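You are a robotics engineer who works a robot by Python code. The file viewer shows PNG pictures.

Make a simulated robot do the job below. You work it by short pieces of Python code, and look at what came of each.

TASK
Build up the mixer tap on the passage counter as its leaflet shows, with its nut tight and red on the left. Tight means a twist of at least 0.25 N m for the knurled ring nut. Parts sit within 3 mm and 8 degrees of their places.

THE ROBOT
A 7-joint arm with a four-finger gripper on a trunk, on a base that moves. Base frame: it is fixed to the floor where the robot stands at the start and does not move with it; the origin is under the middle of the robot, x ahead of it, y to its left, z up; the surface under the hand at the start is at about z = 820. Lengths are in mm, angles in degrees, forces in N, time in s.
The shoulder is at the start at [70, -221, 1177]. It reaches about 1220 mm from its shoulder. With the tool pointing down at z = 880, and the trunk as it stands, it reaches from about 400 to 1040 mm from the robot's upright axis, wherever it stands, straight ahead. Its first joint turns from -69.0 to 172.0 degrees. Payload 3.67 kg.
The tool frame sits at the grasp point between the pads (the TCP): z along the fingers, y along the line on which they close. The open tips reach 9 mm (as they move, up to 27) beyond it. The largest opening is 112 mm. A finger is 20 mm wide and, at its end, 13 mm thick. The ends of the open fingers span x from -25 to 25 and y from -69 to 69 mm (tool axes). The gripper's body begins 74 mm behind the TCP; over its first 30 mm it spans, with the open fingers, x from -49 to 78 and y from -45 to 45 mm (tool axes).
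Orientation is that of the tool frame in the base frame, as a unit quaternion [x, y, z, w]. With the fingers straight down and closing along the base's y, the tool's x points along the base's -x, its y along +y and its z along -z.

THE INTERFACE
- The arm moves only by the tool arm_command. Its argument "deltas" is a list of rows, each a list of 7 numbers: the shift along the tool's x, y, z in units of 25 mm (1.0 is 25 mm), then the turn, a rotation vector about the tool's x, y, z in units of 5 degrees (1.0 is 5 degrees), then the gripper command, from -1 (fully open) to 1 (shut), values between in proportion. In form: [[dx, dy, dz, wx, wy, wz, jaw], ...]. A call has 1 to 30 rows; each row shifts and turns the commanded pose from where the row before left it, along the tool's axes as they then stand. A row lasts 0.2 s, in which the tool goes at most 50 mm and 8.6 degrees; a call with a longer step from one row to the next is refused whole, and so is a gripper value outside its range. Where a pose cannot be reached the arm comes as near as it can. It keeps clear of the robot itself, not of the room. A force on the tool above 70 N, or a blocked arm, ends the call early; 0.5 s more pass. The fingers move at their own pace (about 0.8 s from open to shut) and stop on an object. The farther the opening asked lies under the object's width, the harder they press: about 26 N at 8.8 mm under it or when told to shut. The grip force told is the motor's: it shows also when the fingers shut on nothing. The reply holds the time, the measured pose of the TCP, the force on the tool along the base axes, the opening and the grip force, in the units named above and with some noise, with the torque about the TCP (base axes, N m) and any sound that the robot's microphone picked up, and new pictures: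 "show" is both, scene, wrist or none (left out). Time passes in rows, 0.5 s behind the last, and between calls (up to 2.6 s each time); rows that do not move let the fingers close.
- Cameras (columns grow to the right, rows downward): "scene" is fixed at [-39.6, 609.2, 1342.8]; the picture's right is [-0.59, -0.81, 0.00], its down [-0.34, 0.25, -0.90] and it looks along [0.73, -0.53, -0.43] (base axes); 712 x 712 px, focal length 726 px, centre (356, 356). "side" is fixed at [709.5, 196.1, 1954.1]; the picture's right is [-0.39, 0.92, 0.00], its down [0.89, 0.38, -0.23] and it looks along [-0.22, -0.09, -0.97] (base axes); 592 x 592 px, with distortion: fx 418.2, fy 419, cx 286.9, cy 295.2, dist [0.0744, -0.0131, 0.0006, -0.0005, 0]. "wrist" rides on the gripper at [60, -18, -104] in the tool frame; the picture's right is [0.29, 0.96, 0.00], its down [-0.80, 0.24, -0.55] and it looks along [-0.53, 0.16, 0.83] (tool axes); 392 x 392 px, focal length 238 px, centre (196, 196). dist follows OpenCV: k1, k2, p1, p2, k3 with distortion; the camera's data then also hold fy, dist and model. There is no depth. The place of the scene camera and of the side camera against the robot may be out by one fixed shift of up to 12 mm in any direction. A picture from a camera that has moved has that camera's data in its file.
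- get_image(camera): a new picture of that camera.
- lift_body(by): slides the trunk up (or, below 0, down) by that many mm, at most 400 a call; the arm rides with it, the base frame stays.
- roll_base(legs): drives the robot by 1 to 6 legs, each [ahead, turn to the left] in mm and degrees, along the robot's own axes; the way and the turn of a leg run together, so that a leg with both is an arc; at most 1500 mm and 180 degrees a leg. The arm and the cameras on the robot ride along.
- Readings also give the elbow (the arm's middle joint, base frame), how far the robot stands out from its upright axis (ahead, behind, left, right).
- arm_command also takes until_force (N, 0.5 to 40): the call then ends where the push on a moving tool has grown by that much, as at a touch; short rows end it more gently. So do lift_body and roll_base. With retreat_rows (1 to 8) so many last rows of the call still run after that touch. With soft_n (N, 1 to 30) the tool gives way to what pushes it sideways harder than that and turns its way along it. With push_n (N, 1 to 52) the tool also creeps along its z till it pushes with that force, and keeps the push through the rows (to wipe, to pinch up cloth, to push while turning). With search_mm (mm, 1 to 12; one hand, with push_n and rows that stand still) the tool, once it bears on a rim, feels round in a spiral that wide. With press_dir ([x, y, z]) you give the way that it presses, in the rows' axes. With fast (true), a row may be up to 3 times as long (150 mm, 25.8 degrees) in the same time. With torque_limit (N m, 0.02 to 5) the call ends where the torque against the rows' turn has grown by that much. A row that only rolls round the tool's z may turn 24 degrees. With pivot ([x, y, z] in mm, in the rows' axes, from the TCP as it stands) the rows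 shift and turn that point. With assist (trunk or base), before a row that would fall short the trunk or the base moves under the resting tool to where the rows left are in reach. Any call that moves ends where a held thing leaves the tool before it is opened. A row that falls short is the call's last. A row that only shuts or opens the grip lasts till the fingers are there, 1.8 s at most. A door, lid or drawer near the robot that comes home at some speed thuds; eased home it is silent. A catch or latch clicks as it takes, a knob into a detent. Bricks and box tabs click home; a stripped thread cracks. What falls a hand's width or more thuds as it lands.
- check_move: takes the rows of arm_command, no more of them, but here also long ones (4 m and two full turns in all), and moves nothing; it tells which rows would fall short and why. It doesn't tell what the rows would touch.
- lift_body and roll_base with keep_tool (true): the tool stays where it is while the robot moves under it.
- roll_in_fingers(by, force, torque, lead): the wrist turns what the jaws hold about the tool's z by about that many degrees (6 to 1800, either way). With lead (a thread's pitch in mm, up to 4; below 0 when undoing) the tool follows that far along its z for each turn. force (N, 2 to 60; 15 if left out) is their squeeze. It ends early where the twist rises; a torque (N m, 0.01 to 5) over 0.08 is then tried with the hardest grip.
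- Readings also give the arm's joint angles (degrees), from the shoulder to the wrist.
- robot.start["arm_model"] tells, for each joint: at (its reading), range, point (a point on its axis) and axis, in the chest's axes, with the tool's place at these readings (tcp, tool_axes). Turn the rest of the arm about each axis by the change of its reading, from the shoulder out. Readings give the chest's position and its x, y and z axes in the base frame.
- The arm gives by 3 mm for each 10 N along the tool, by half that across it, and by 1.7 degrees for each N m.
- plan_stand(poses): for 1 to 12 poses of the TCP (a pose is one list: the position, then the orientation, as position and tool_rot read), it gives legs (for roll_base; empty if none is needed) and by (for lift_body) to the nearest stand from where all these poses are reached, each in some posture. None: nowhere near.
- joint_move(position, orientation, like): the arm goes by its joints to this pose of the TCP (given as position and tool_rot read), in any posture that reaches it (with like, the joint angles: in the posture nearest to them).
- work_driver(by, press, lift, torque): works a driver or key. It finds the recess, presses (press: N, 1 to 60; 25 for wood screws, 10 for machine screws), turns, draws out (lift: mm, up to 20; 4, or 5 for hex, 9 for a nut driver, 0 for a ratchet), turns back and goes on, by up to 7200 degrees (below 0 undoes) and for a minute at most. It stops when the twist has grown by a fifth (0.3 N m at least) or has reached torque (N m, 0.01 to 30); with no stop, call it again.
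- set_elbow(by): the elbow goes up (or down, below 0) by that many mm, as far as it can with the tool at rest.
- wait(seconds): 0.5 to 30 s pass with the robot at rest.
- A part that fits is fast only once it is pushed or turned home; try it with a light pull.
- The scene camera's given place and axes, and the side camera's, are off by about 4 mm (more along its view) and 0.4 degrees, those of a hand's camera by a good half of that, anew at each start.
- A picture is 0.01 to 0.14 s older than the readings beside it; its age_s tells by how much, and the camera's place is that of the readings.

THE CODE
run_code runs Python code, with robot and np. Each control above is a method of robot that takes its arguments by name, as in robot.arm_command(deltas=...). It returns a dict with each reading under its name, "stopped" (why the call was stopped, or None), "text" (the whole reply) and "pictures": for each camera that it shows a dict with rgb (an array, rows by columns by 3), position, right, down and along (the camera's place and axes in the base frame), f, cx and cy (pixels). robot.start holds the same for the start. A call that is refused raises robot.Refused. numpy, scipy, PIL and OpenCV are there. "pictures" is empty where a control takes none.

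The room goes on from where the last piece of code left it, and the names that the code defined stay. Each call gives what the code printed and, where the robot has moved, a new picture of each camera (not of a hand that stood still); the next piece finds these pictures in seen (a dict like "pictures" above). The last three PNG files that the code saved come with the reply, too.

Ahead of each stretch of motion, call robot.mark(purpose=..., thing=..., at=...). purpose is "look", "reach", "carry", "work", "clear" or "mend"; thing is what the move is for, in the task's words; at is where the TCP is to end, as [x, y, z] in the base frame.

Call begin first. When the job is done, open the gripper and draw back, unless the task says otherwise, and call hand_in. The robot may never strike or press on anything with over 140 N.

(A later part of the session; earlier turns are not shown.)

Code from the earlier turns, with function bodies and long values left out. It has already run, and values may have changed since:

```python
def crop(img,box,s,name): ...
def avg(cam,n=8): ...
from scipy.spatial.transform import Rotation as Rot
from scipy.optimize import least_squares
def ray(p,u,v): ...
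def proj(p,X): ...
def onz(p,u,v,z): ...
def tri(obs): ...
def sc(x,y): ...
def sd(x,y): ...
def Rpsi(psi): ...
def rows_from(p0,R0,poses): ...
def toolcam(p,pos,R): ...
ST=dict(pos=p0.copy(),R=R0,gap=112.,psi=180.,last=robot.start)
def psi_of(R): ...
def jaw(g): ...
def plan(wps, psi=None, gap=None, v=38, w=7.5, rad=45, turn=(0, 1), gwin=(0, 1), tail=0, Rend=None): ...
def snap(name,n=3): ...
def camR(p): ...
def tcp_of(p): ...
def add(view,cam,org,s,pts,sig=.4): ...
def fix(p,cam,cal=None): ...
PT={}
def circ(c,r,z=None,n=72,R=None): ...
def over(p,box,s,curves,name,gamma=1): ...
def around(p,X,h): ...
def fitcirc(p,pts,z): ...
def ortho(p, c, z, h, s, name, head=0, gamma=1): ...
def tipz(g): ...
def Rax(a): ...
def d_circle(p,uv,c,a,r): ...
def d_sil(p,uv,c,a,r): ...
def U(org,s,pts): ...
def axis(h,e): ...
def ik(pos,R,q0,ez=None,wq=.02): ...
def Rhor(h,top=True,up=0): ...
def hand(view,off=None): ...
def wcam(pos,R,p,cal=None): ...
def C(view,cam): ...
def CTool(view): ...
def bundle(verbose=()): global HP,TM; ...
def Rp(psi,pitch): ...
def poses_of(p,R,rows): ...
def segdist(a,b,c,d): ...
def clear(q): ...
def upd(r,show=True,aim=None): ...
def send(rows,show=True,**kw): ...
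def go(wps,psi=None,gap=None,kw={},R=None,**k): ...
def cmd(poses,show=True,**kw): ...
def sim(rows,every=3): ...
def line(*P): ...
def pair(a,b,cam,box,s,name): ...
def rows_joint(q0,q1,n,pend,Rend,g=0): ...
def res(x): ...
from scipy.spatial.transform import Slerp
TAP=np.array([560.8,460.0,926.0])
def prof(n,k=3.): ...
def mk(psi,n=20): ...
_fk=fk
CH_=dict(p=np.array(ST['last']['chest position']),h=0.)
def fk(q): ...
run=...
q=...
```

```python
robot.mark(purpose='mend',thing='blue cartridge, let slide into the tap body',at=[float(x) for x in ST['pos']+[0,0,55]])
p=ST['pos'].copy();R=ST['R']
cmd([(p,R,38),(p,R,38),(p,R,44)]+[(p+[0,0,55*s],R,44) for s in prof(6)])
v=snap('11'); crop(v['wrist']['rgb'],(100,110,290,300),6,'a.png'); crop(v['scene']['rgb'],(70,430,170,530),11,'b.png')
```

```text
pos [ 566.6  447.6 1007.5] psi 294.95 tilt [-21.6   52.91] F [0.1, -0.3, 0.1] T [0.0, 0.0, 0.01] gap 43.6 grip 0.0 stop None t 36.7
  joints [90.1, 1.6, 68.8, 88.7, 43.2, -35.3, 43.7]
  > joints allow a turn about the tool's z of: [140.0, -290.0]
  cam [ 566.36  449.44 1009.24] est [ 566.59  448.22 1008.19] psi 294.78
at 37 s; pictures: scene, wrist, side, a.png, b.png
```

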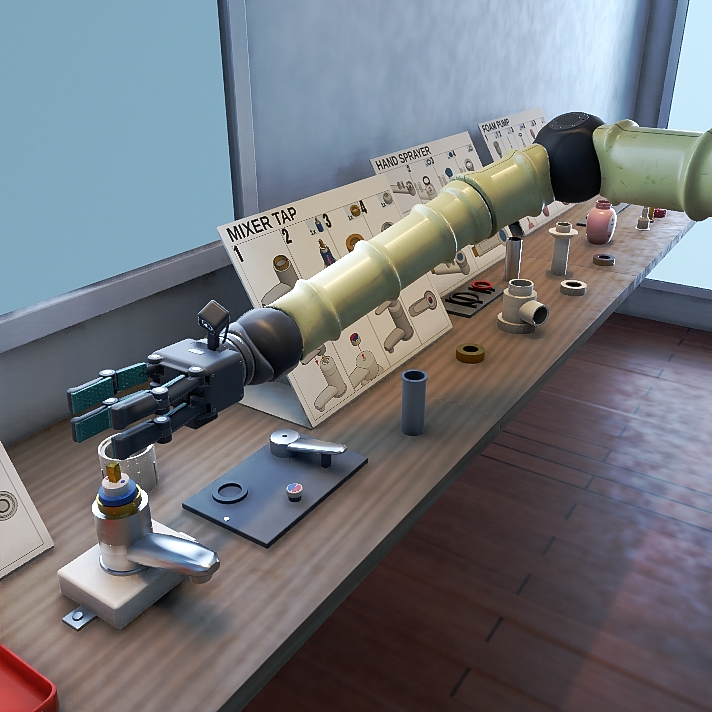

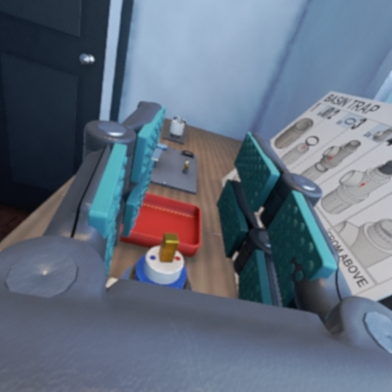

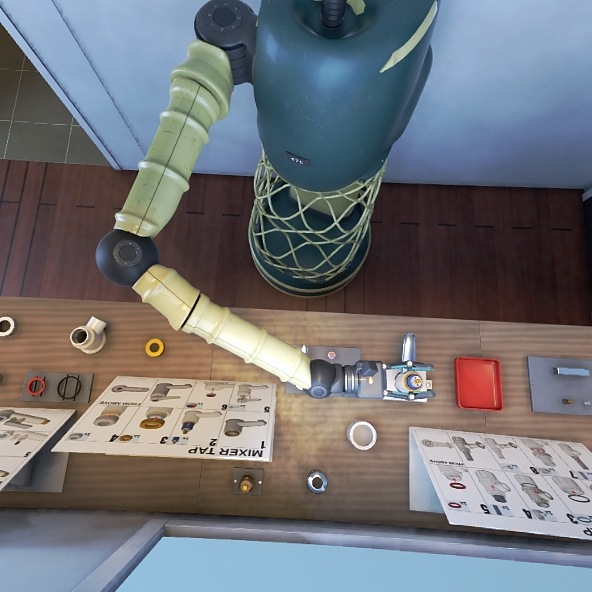

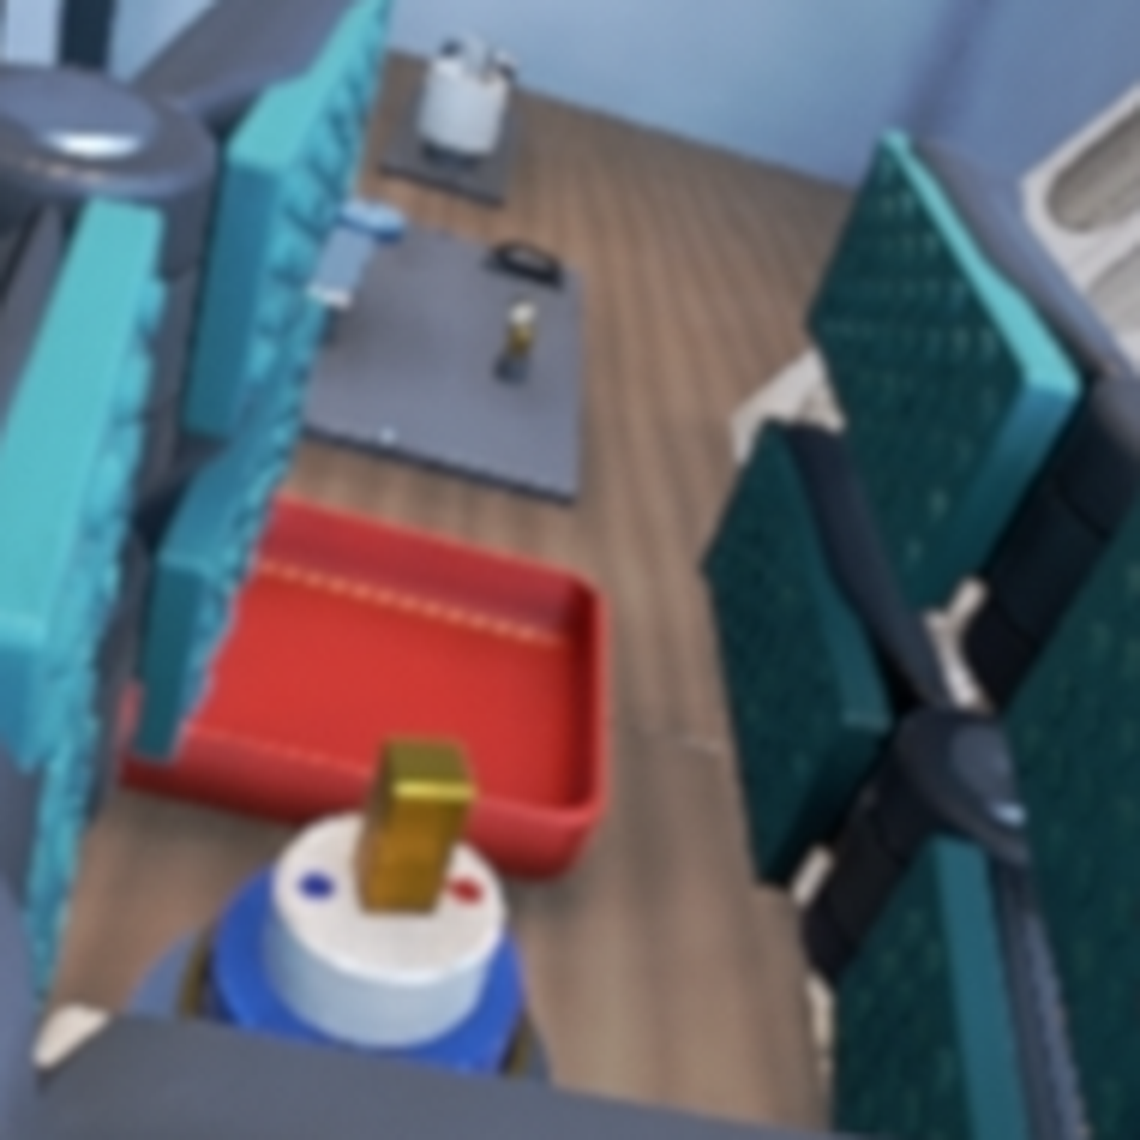

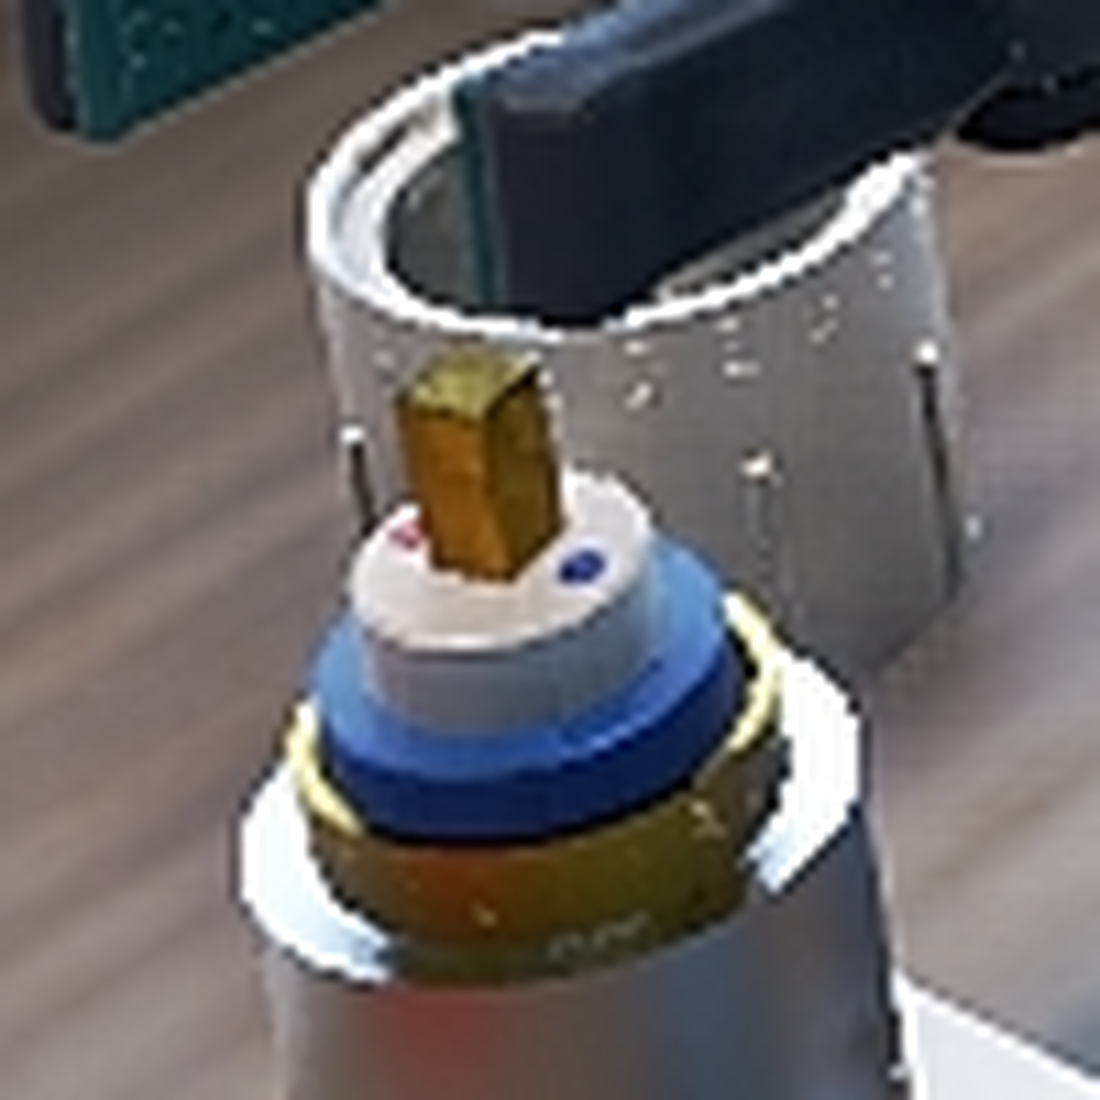

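```python
add('11','scene',(70,430),11,dict(red11=(410,535),blue11=(580,567),stem11=(470,388)),.4)
add('11','wrist',(100,110),6,dict(red11=(465,889),blue11=(316,885),stem11=(425,765)),.4)
bundle(('red11','blue11','stem11')); print('red heading',np.degrees(np.arctan2(*(PT['red11']-PT['blue11'])[1::-1])))
robot.mark(purpose='mend',thing='blue cartridge, grip from above to turn it onto its pins',at=[561,460,960])
a=(ST['pos'],ST['R']); r=robot.roll_base(legs=[[0,28]],keep_tool=True); upd(r); print(r['robot x, y, heading'],r['chest position'],r['chest axes'],r['elbow'])
CH_['p']=np.array(r['chest position']); CH_['h']=r['robot x, y, heading'][2]; print(fk(r['joint angles'])[0][[3,7]])
sl=Slerp([0,1],Rot.concatenate([ST['R'],Rpsi(240)])); pa=ST['pos']; pb=TAP+[0,0,80]
rows=rows_from(ST['pos'],ST['R'],[(pa*(1-s)+pb*s+[0,0,14*np.sin(np.pi*s)],sl(s),jaw(44)) for s in prof(22)])
q=sim(rows); c=robot.check_move(deltas=rows)['text']; print(c)
if r['stopped'] is None and c.startswith('every') and r['elbow'][2]>1090: ST['psi']=240; send(rows)
v=snap('12'); crop(v['wrist']['rgb'],(130,70,270,210),8,'a.png'); crop(v['scene']['rgb'],(50,390,190,530),8,'b.png'); print(v['scene']['position'])
```

```text
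rms 0.70 {'scene': array([-1.35, -2.24,  0.68, -0.16, -0.42,  0.18]), 'side': array([-8.5 , -7.35, -5.25, -0.54,  0.19,  0.19]), 'wrist': array([0.81, 0.99, 5.47, 0.09, 0.03, 0.26])}
hand [  5.39  24.48   0.58  45.04  25.47  13.37  48.57  25.85  28.42 -79.28  24.78  55.67]
{'0': array([ 0.08,  0.22, -0.21]), '1': array([0.6 , 0.59, 0.05]), '11': array([-0.17, -0.17, -0.21]), '2': array([ 0.23, -1.09,  0.45]), '3': array([-0.31, -1.1 , -0.33]), '5': array([-0.35,  0.8 ,  0.39]), '6': array([-0.01,  0.25,  0.07]), '9': array([-0.06,  0.35, -0.26])}
blue11 [553.33 456.16 944.89] [0.89 0.72 0.72]
red11 [567.04 466.22 944.58] [0.89 0.73 0.72]
stem11 [559.59 461.25 962.05] [0.88 0.74 0.68]
big [(('1', 'wrist', ('top', 1, 1)), array([-2.9, -0.9])), (('1', 'wrist', ('top', -2, 1)), array([-2.8,  0.2])), (('1', 'wrist', ('kn', 1, 1)), array([ 0.8, -4.5])), (('2', 'wrist', ('top', -2, 1)), array([-2.7,  0.5]))]
red heading 36.25355253050582
pos [ 563.9  450.6 1007. ] psi 291.61 tilt [-21.84  52.81] F [0.0, 0.1, 1.1] T [0.0, 0.03, -0.01] gap 43.6 grip 0.0 stop None t 41.5
  joints [86.6, 37.4, 73.0, 106.4, 48.9, -25.3, 31.1]
  cam [ 565.14  451.82 1007.71] est [ 564.52  451.21 1007.35] psi 292.10
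[1.7, 2.2, 28.3] [1.0, -0.7, 1176.9] [[0.8802, 0.4747, -0.0002], [-0.4747, 0.8802, 0.0004], [0.0004, -0.0003, 1.0]] [687.2, -213.0, 1140.4]
[[ 685.11 -210.62 1140.72]
 [ 565.42  450.01 1007.48]]
[ 564.  452. 1011.] [ 95.  34.  65. 103.  40. -32.  36.] 0.0 [ 688. -183. 1198.] leaflet 114 pipe 197
[ 564.  453. 1017.] [105.  28.  55.  96.  25. -44.  40.] 0.0 [ 677. -130. 1283.] leaflet 118 pipe 274
[ 563.  455. 1020.] [112.  21.  50.  91.  13. -52.  38.] 0.0 [ 654.  -79. 1344.] leaflet 149 pipe 344
[ 562.  456. 1020.] [118.  14.  46.  88.   1. -58.  34.] 0.0 [ 622.  -31. 1395.] leaflet 209 pipe 406
[ 562.  457. 1017.] [123.   7.  43.  87. -10. -59.  28.] 0.0 [ 582.   12. 1441.] leaflet 278 pipe 432
[ 561.  459. 1012.] [129.   1.  40.  90. -21. -55.  23.] 0.0 [ 532.   51. 1483.] leaflet 344 pipe 432
[ 561.  460. 1006.] [134.  -5.  38.  93. -30. -50.  21.] 0.0 [ 483.   81. 1513.] leaflet 351 pipe 432
[ 561.  460. 1006.] [134.  -5.  38.  94. -31. -50.  21.] 0.0 [ 479.   83. 1515.] leaflet 351 pipe 432
every row is in reach
pos [ 561.8  460.2 1007.4] psi 240.00 tilt [0.2  0.11] F [-0.8, 0.6, 0.2] T [0.03, -0.01, 0.0] gap 43.6 grip 0.2 stop None t 46.5
  joints [134.3, -5.2, 37.4, 93.7, -30.6, -49.3, 20.4]
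  > joints allow a turn about the tool's z of: [60.0, -210.0]
  cam [ 561.26  459.82 1005.78] est [ 561.09  460.   1006.24] psi 239.98
[ -39.6  609.2 1342.8]
at 47 s; pictures: scene, wrist, side, a.png, b.png
```

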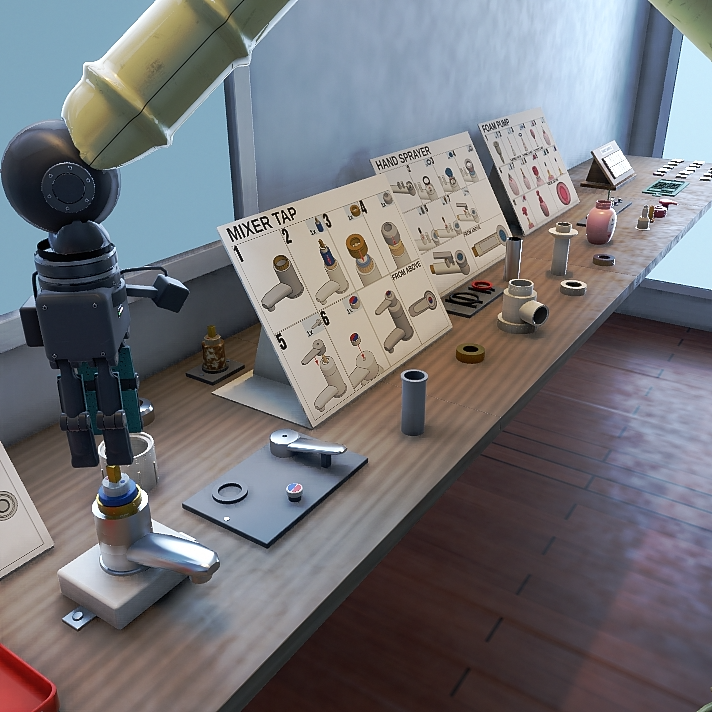

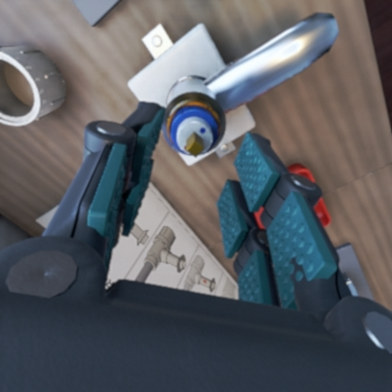

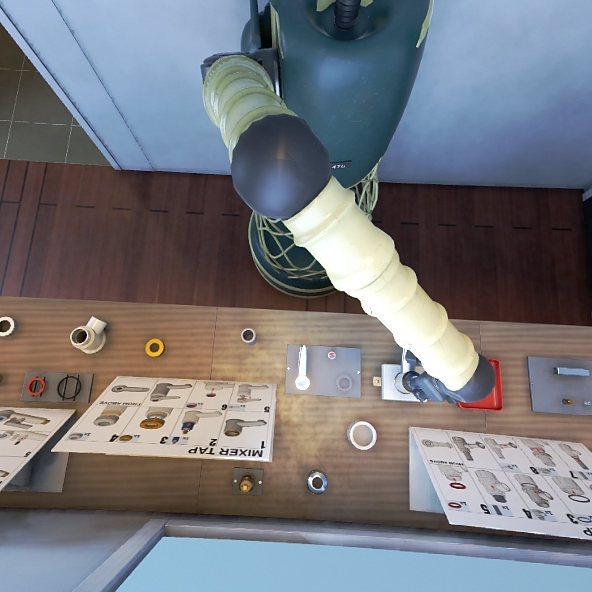

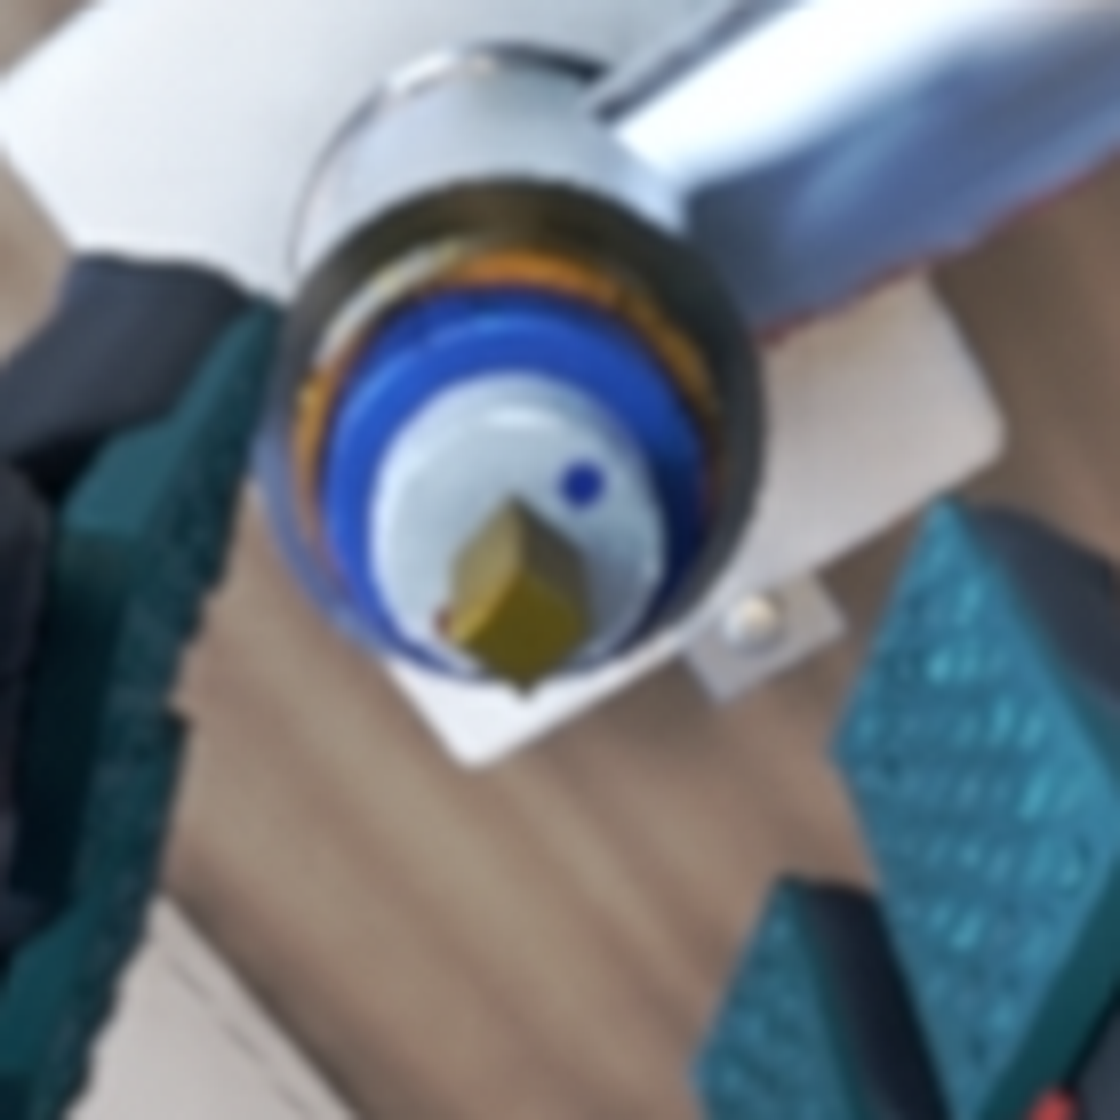

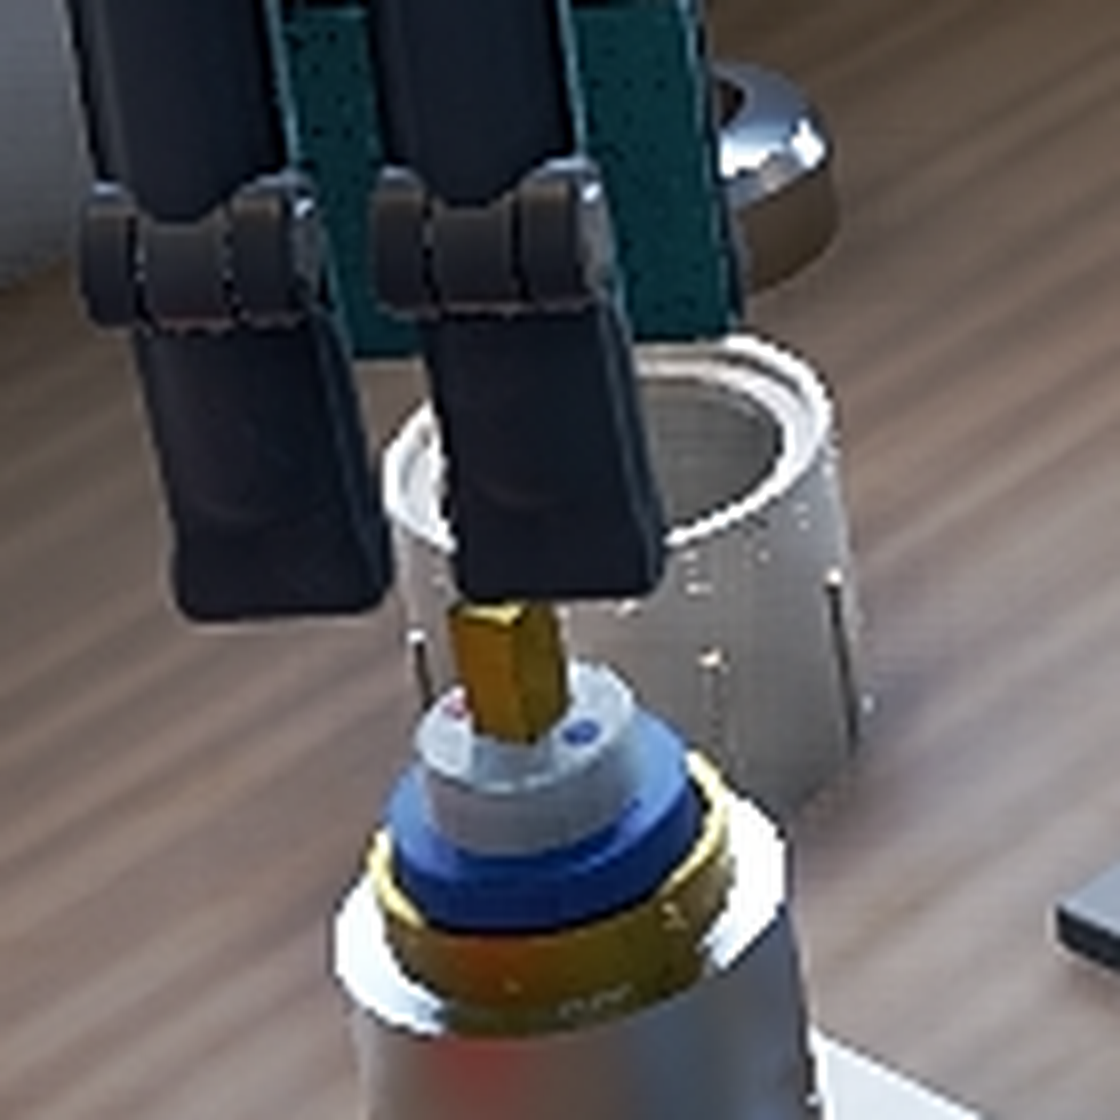

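```python
add('12','wrist',(130,70),8,dict(blue11=(581,485),stem11=(520,627),bolt2=(753,622)),.35)
add('12','wrist',(0,0),1,dict(c1=(92,26),bolt1=(158,41)),.8)
add('12','scene',(50,390),8,{('tip',2,-1):(727,337)},.5)
bundle(('red11','blue11','stem11','body','bolt1','bolt2')); print('red heading',np.degrees(np.arctan2(*(PT['red11']-PT['blue11'])[1::-1])))
W=C('12','wrist');S=C('12','scene');W9=C('9','wrist')
w12=U((130,70),8,[(520,178),(400,203),(310,280),(272,410),(275,520),(340,625),(640,205),(735,290),(768,430),(750,540),(690,620)])
s12=U((50,390),8,[(337,950),(352,1000),(400,1028),(520,1035),(640,1005),(730,955),(775,905),(787,860),(770,815),(348,905)])
s=least_squares(lambda x:[*[d_circle(S,u,x[:3],[0,0,1],x[3]) for u in s12],*[d_circle(W,u,x[:3],[0,0,1],x[3]) for u in w12]],[561,460,916,26]); print('shoulder',s.x,np.std(s.fun)); sh=s.x
cc=(PT['red11']+PT['blue11'])/2
over(W,(130,70,270,210),8,[circ(sh[:3],sh[3]),circ(sh[:3]+[0,0,10],20.3),circ(cc,13),circ(cc-[0,0,10],17.5)],'a.png')
ortho(W,sh-[20,7,0],849,90,6,'b.png',20.2)
print(hand('12')[0],ST['pos'],cc)
```

```text
rms 0.71 {'scene': array([-0.27, -3.  ,  0.03, -0.17, -0.48,  0.16]), 'side': array([-8.77, -7.69, -6.36, -0.53,  0.19,  0.08]), 'wrist': array([ 0.87,  1.18,  4.74, -0.01,  0.02,  0.18])}
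hand [  5.41  24.51   0.63  45.05  25.55  13.41  48.64  25.94  28.44 -79.99  24.15  55.52]
{'0': array([ 0.13,  0.26, -0.24]), '1': array([0.43, 0.31, 0.05]), '11': array([ 0.91, -0.05, -0.55]), '12': array([0.21, 0.13, 0.02]), '2': array([-0.04, -1.21,  0.48]), '3': array([-0.62, -1.17, -0.3 ]), '5': array([-0.83,  0.63,  0.38]), '6': array([-0.3 ,  0.22,  0.06]), '9': array([ 0.11,  0.61, -0.01])}
blue11 [554.78 455.77 944.32] [0.53 0.52 0.68]
body [561.71 459.75 926.7 ] [1.12 0.6  0.99]
bolt1 [584.85 397.42 824.28] [0.65 0.81 1.65]
bolt2 [539.63 522.26 827.3 ] [0.68 0.68 0.98]
red11 [568.52 465.7  944.04] [0.59 0.58 0.68]
stem11 [561.17 460.53 961.6 ] [0.53 0.53 0.67]
big [(('0', 'wrist', ('top', 1, 1)), array([-2.6,  1.1])), (('1', 'wrist', ('top', 1, 1)), array([-3.1, -0.9])), (('1', 'wrist', ('top', -2, 1)), array([-3. ,  0.1])), (('1', 'wrist', ('kn', 1, 1)), array([ 0.7, -4.3])), (('2', 'wrist', ('top', -2, 1)), array([-2.8,  0.4]))]
red heading 35.87245668180838
shoulder [561.53 459.91 917.46  25.7 ] 0.676790636866102
Traceback (most recent call last):
  File "code36", line 12, in <module>
    ortho(W,sh-[20,7,0],849,90,6,'b.png',20.2)
            ~~^~~~~~~~~
ValueError: operands could not be broadcast together with shapes (4,) (3,)
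at 47 s; pictures: a.png
```

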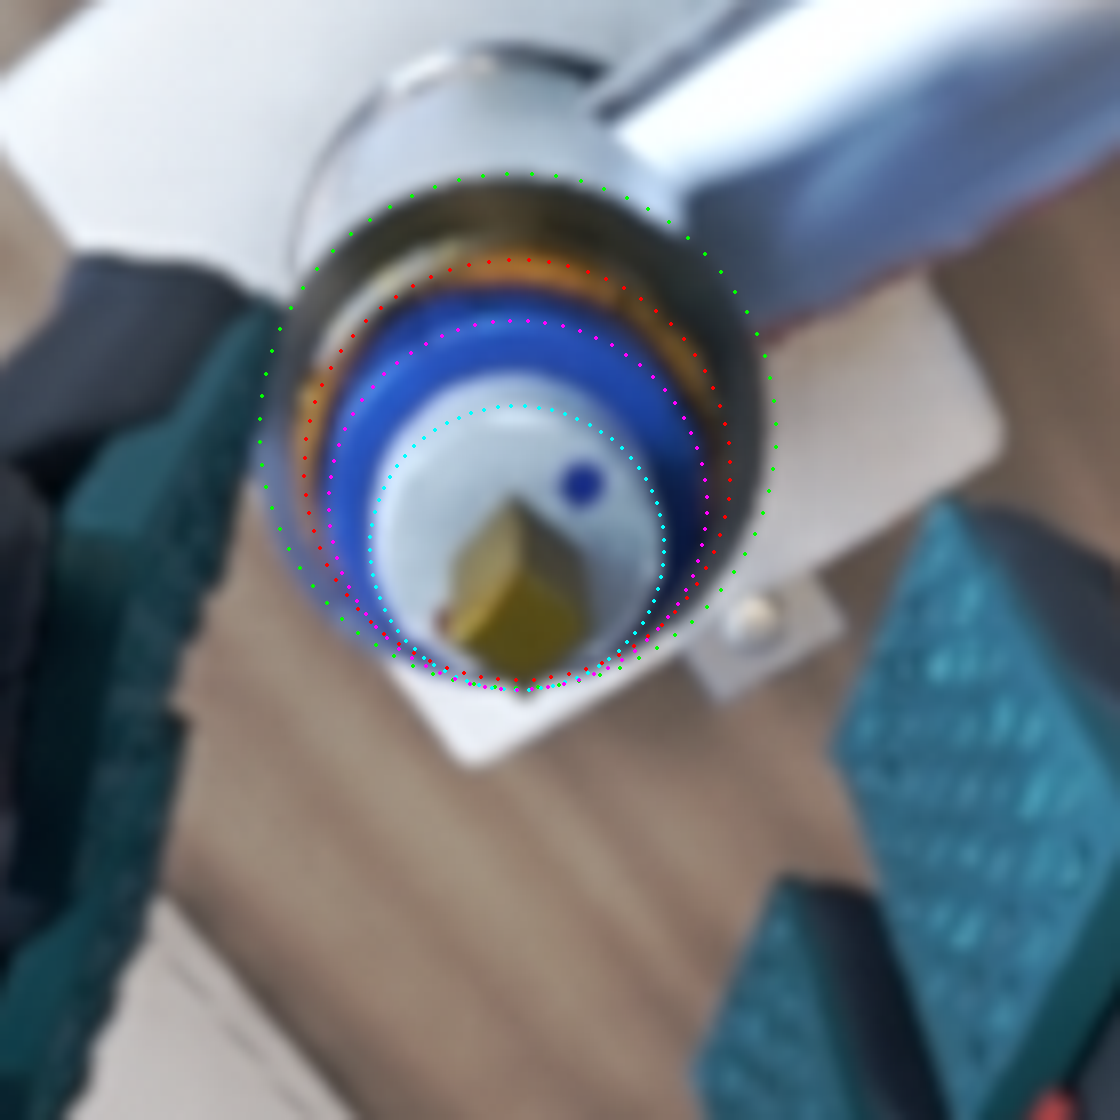

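```python
cc=(PT['red11']+PT['blue11'])/2; print(PT['red'],cc,hand('12')[0],ST['pos'])
TAP=np.array([561.4,459.8,927.0])
ST['pos']=hand('12')[0]
t=np.r_[561.5,460.1,cc[2]+900.4-PT['red'][2]]; print(t); p=ST['pos'].copy()
cmd([(p+(t-p)*s,240,44-10*s if s>.45 else 44) for s in prof(6)]+[(t,240,34),(t,240,0),(t,240,0),(t,240,0)])
v=snap('13'); crop(v['wrist']['rgb'],(130,90,290,250),7,'a.png'); crop(v['scene']['rgb'],(70,430,170,530),11,'b.png')
ortho(C('12','wrist'),TAP-[30,11,0],849,100,5,'c.png',20.2)
```

```text
[620.43 310.32 884.71] [561.65 460.73 944.18] [ 561.47  459.95 1005.8 ] [ 561.09  460.   1006.24]
[561.5  460.1  959.87]
pos [560.7 460.9 961.6] psi 240.00 tilt [ 0.17 -0.3 ] F [1.6, -1.9, 2.2] T [-0.15, -0.14, 0.01] gap 23.0 grip 25.6 stop None t 48.9
  joints [131.3, -6.6, 35.8, 93.8, -32.1, -46.1, 21.4]
  > mean force: [1.66, -0.94, 2.14]
  > joints allow a turn about the tool's z of: [60.0, -210.0]
  cam [561.36 460.44 961.14] est [561.31 460.33 960.47] psi 239.98
at 49 s; pictures: scene, wrist, side, a.png, b.png, c.png
```

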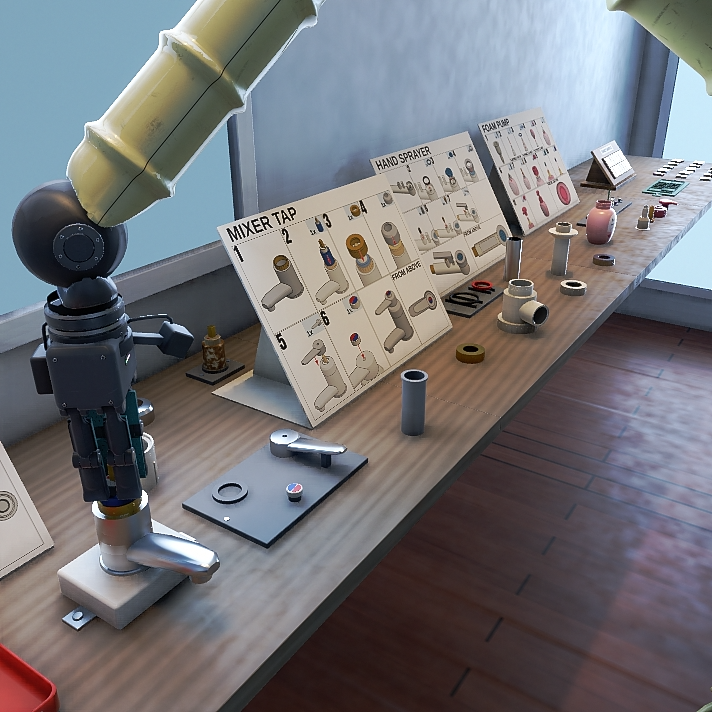

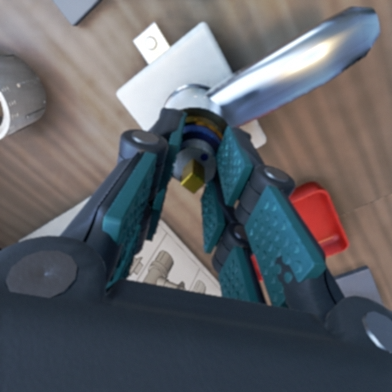

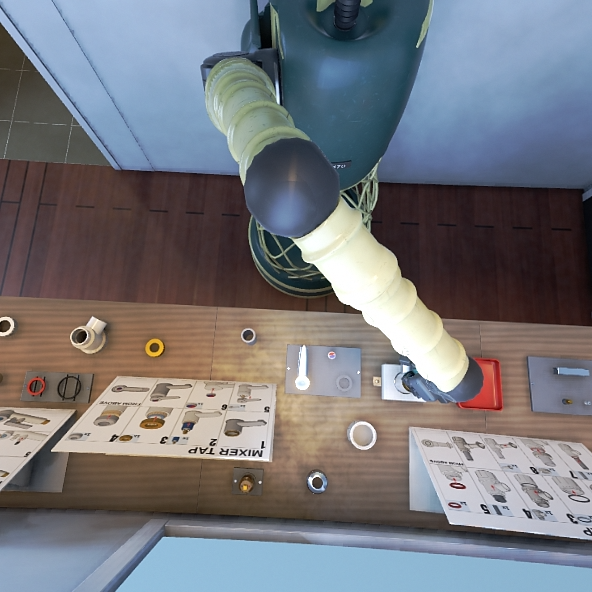

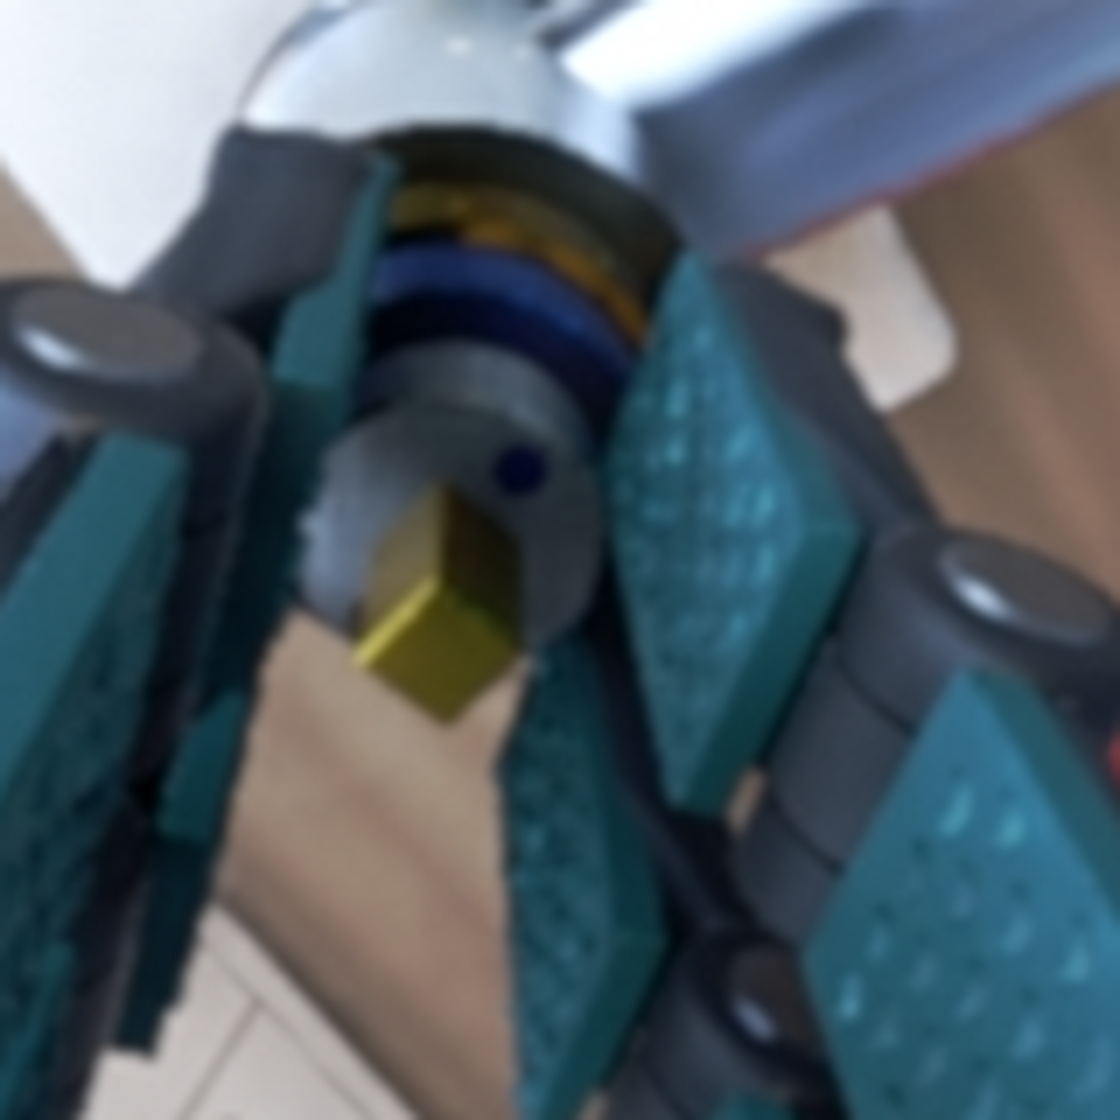

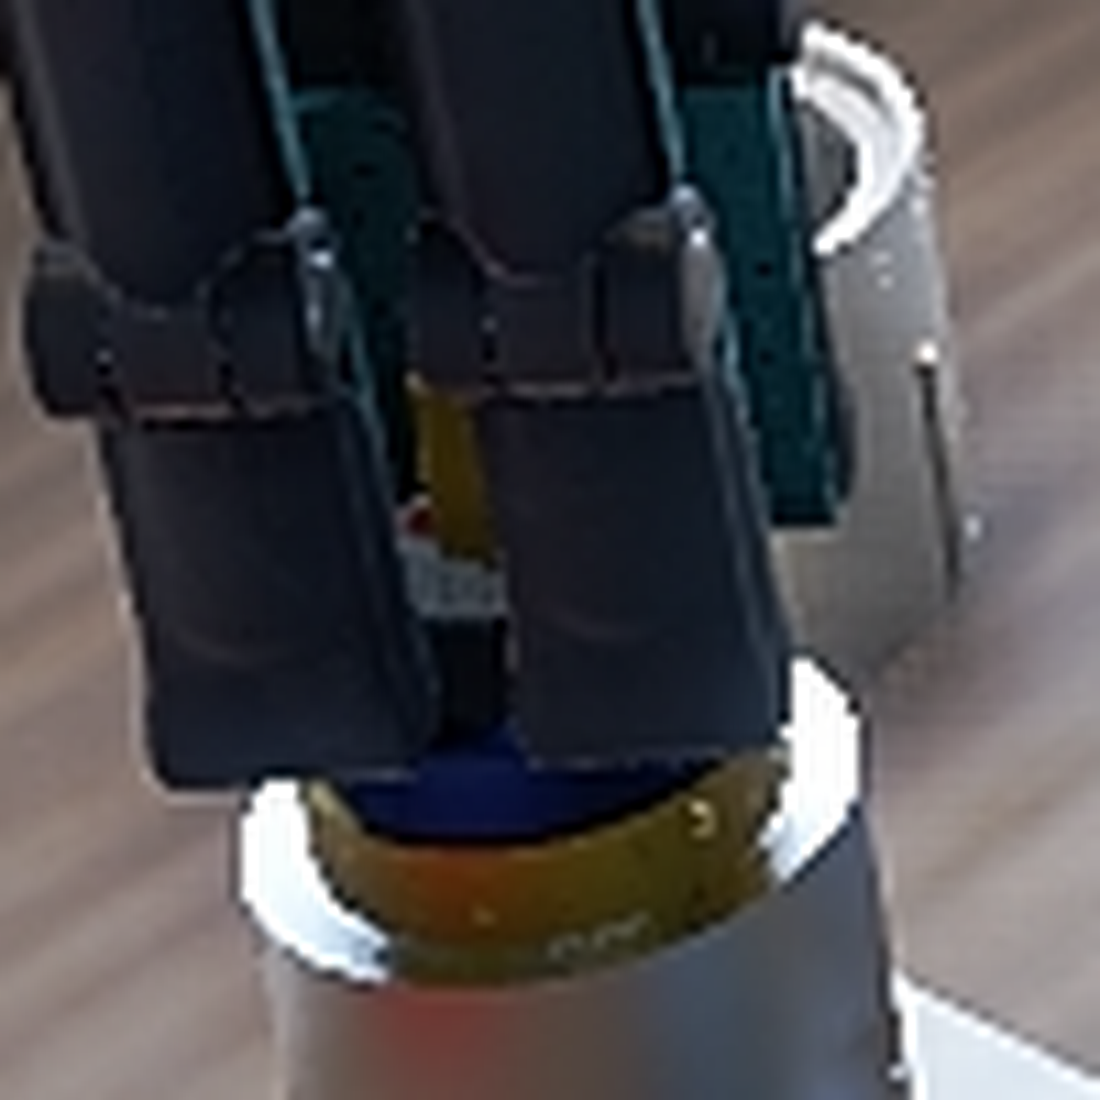

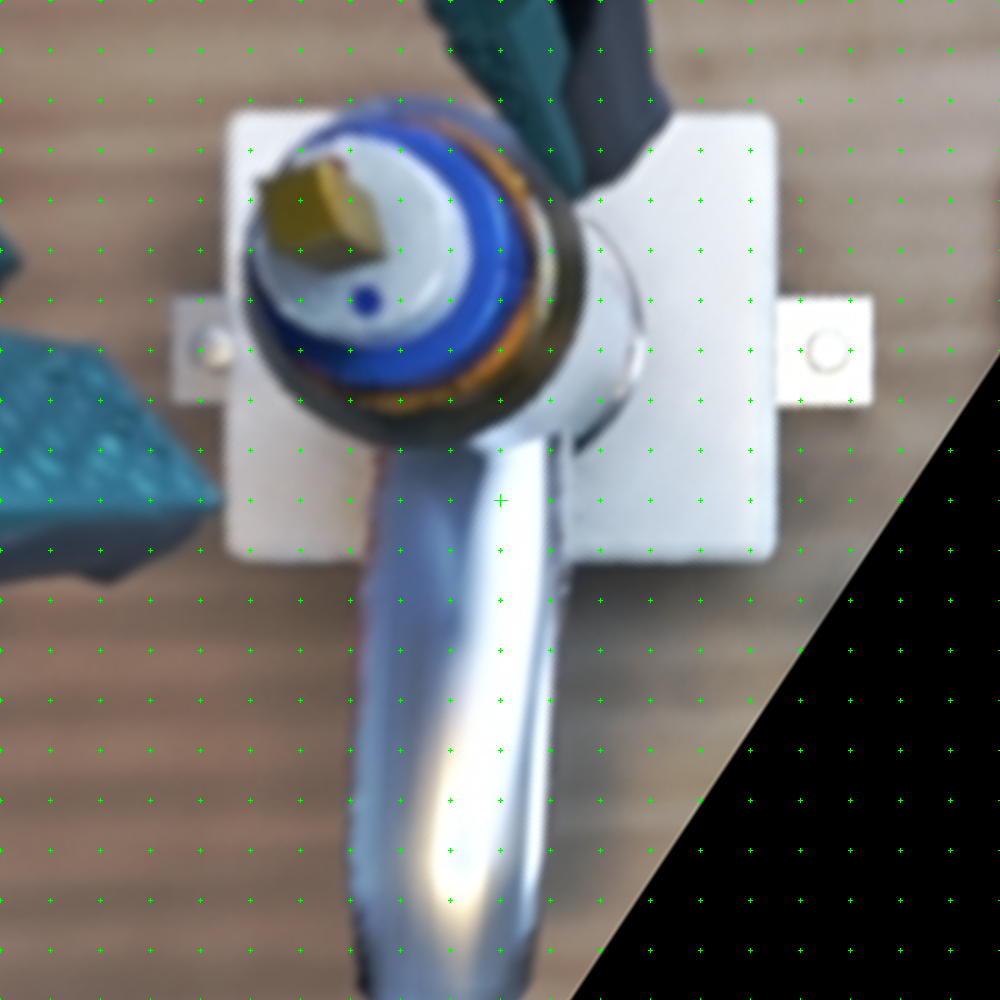

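```python
def sq_heading(p,uv,z):
    Q=np.array([onz(p,*u,z)[:2] for u in uv]); D=Q-Q.mean(0); a=np.angle(np.sum(np.exp(4j*np.arctan2(D[:,1],D[:,0]))))/4
    return Q.mean(0),(np.degrees(a)+45)%90,np.linalg.norm(D,axis=1).mean()*2**.5
W=C('13','wrist'); c_,h_,w_=sq_heading(W,U((130,90),7,[(438,580),(527,650),(448,727),(355,660)]),962); print(c_,h_,w_)
turn=110.2-(h_+35.9)/2; print(turn); assert 68<turn<80
robot.mark(purpose='work',thing='blue cartridge, turned onto its pins with red on the left',at=[561.7,460,956])
p=ST['pos']+[.4,-.3,0]; z0=ST['pos'][2]
angs=list((turn-6)*prof(10))+[turn-4.5,turn-3,turn-1.5,turn,turn,turn,turn,turn]
cmd([(p,240+a,0) for a in angs],push_n=5,torque_limit=.3); print('sank',z0-ST['pos'][2])
v=snap('14'); crop(v['wrist']['rgb'],(130,90,290,250),7,'a.png'); crop(v['scene']['rgb'],(70,430,170,530),11,'b.png')
```

```text
[561.76 460.34] 35.03397403161961 8.44599147750982
74.7330129841902
pos [562.  460.1 958.5] psi 314.61 tilt [-0.08  0.41] F [-0.7, 0.2, 6.5] T [0.02, -0.07, 0.03] gap 23.0 grip 26.0 stop None t 52.8
  joints [123.5, 2.2, 47.0, 94.0, -50.6, -53.5, -41.3]
  > mean force: [0.61, 0.48, 4.91]
  > joints allow a turn about the tool's z of: [130.0, -140.0]
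  cam [561.57 460.41 957.82] est [561.78 460.26 958.16] psi 314.54
sank 2.3134229146360212
at 53 s; pictures: scene, wrist, side, a.png, b.png
```

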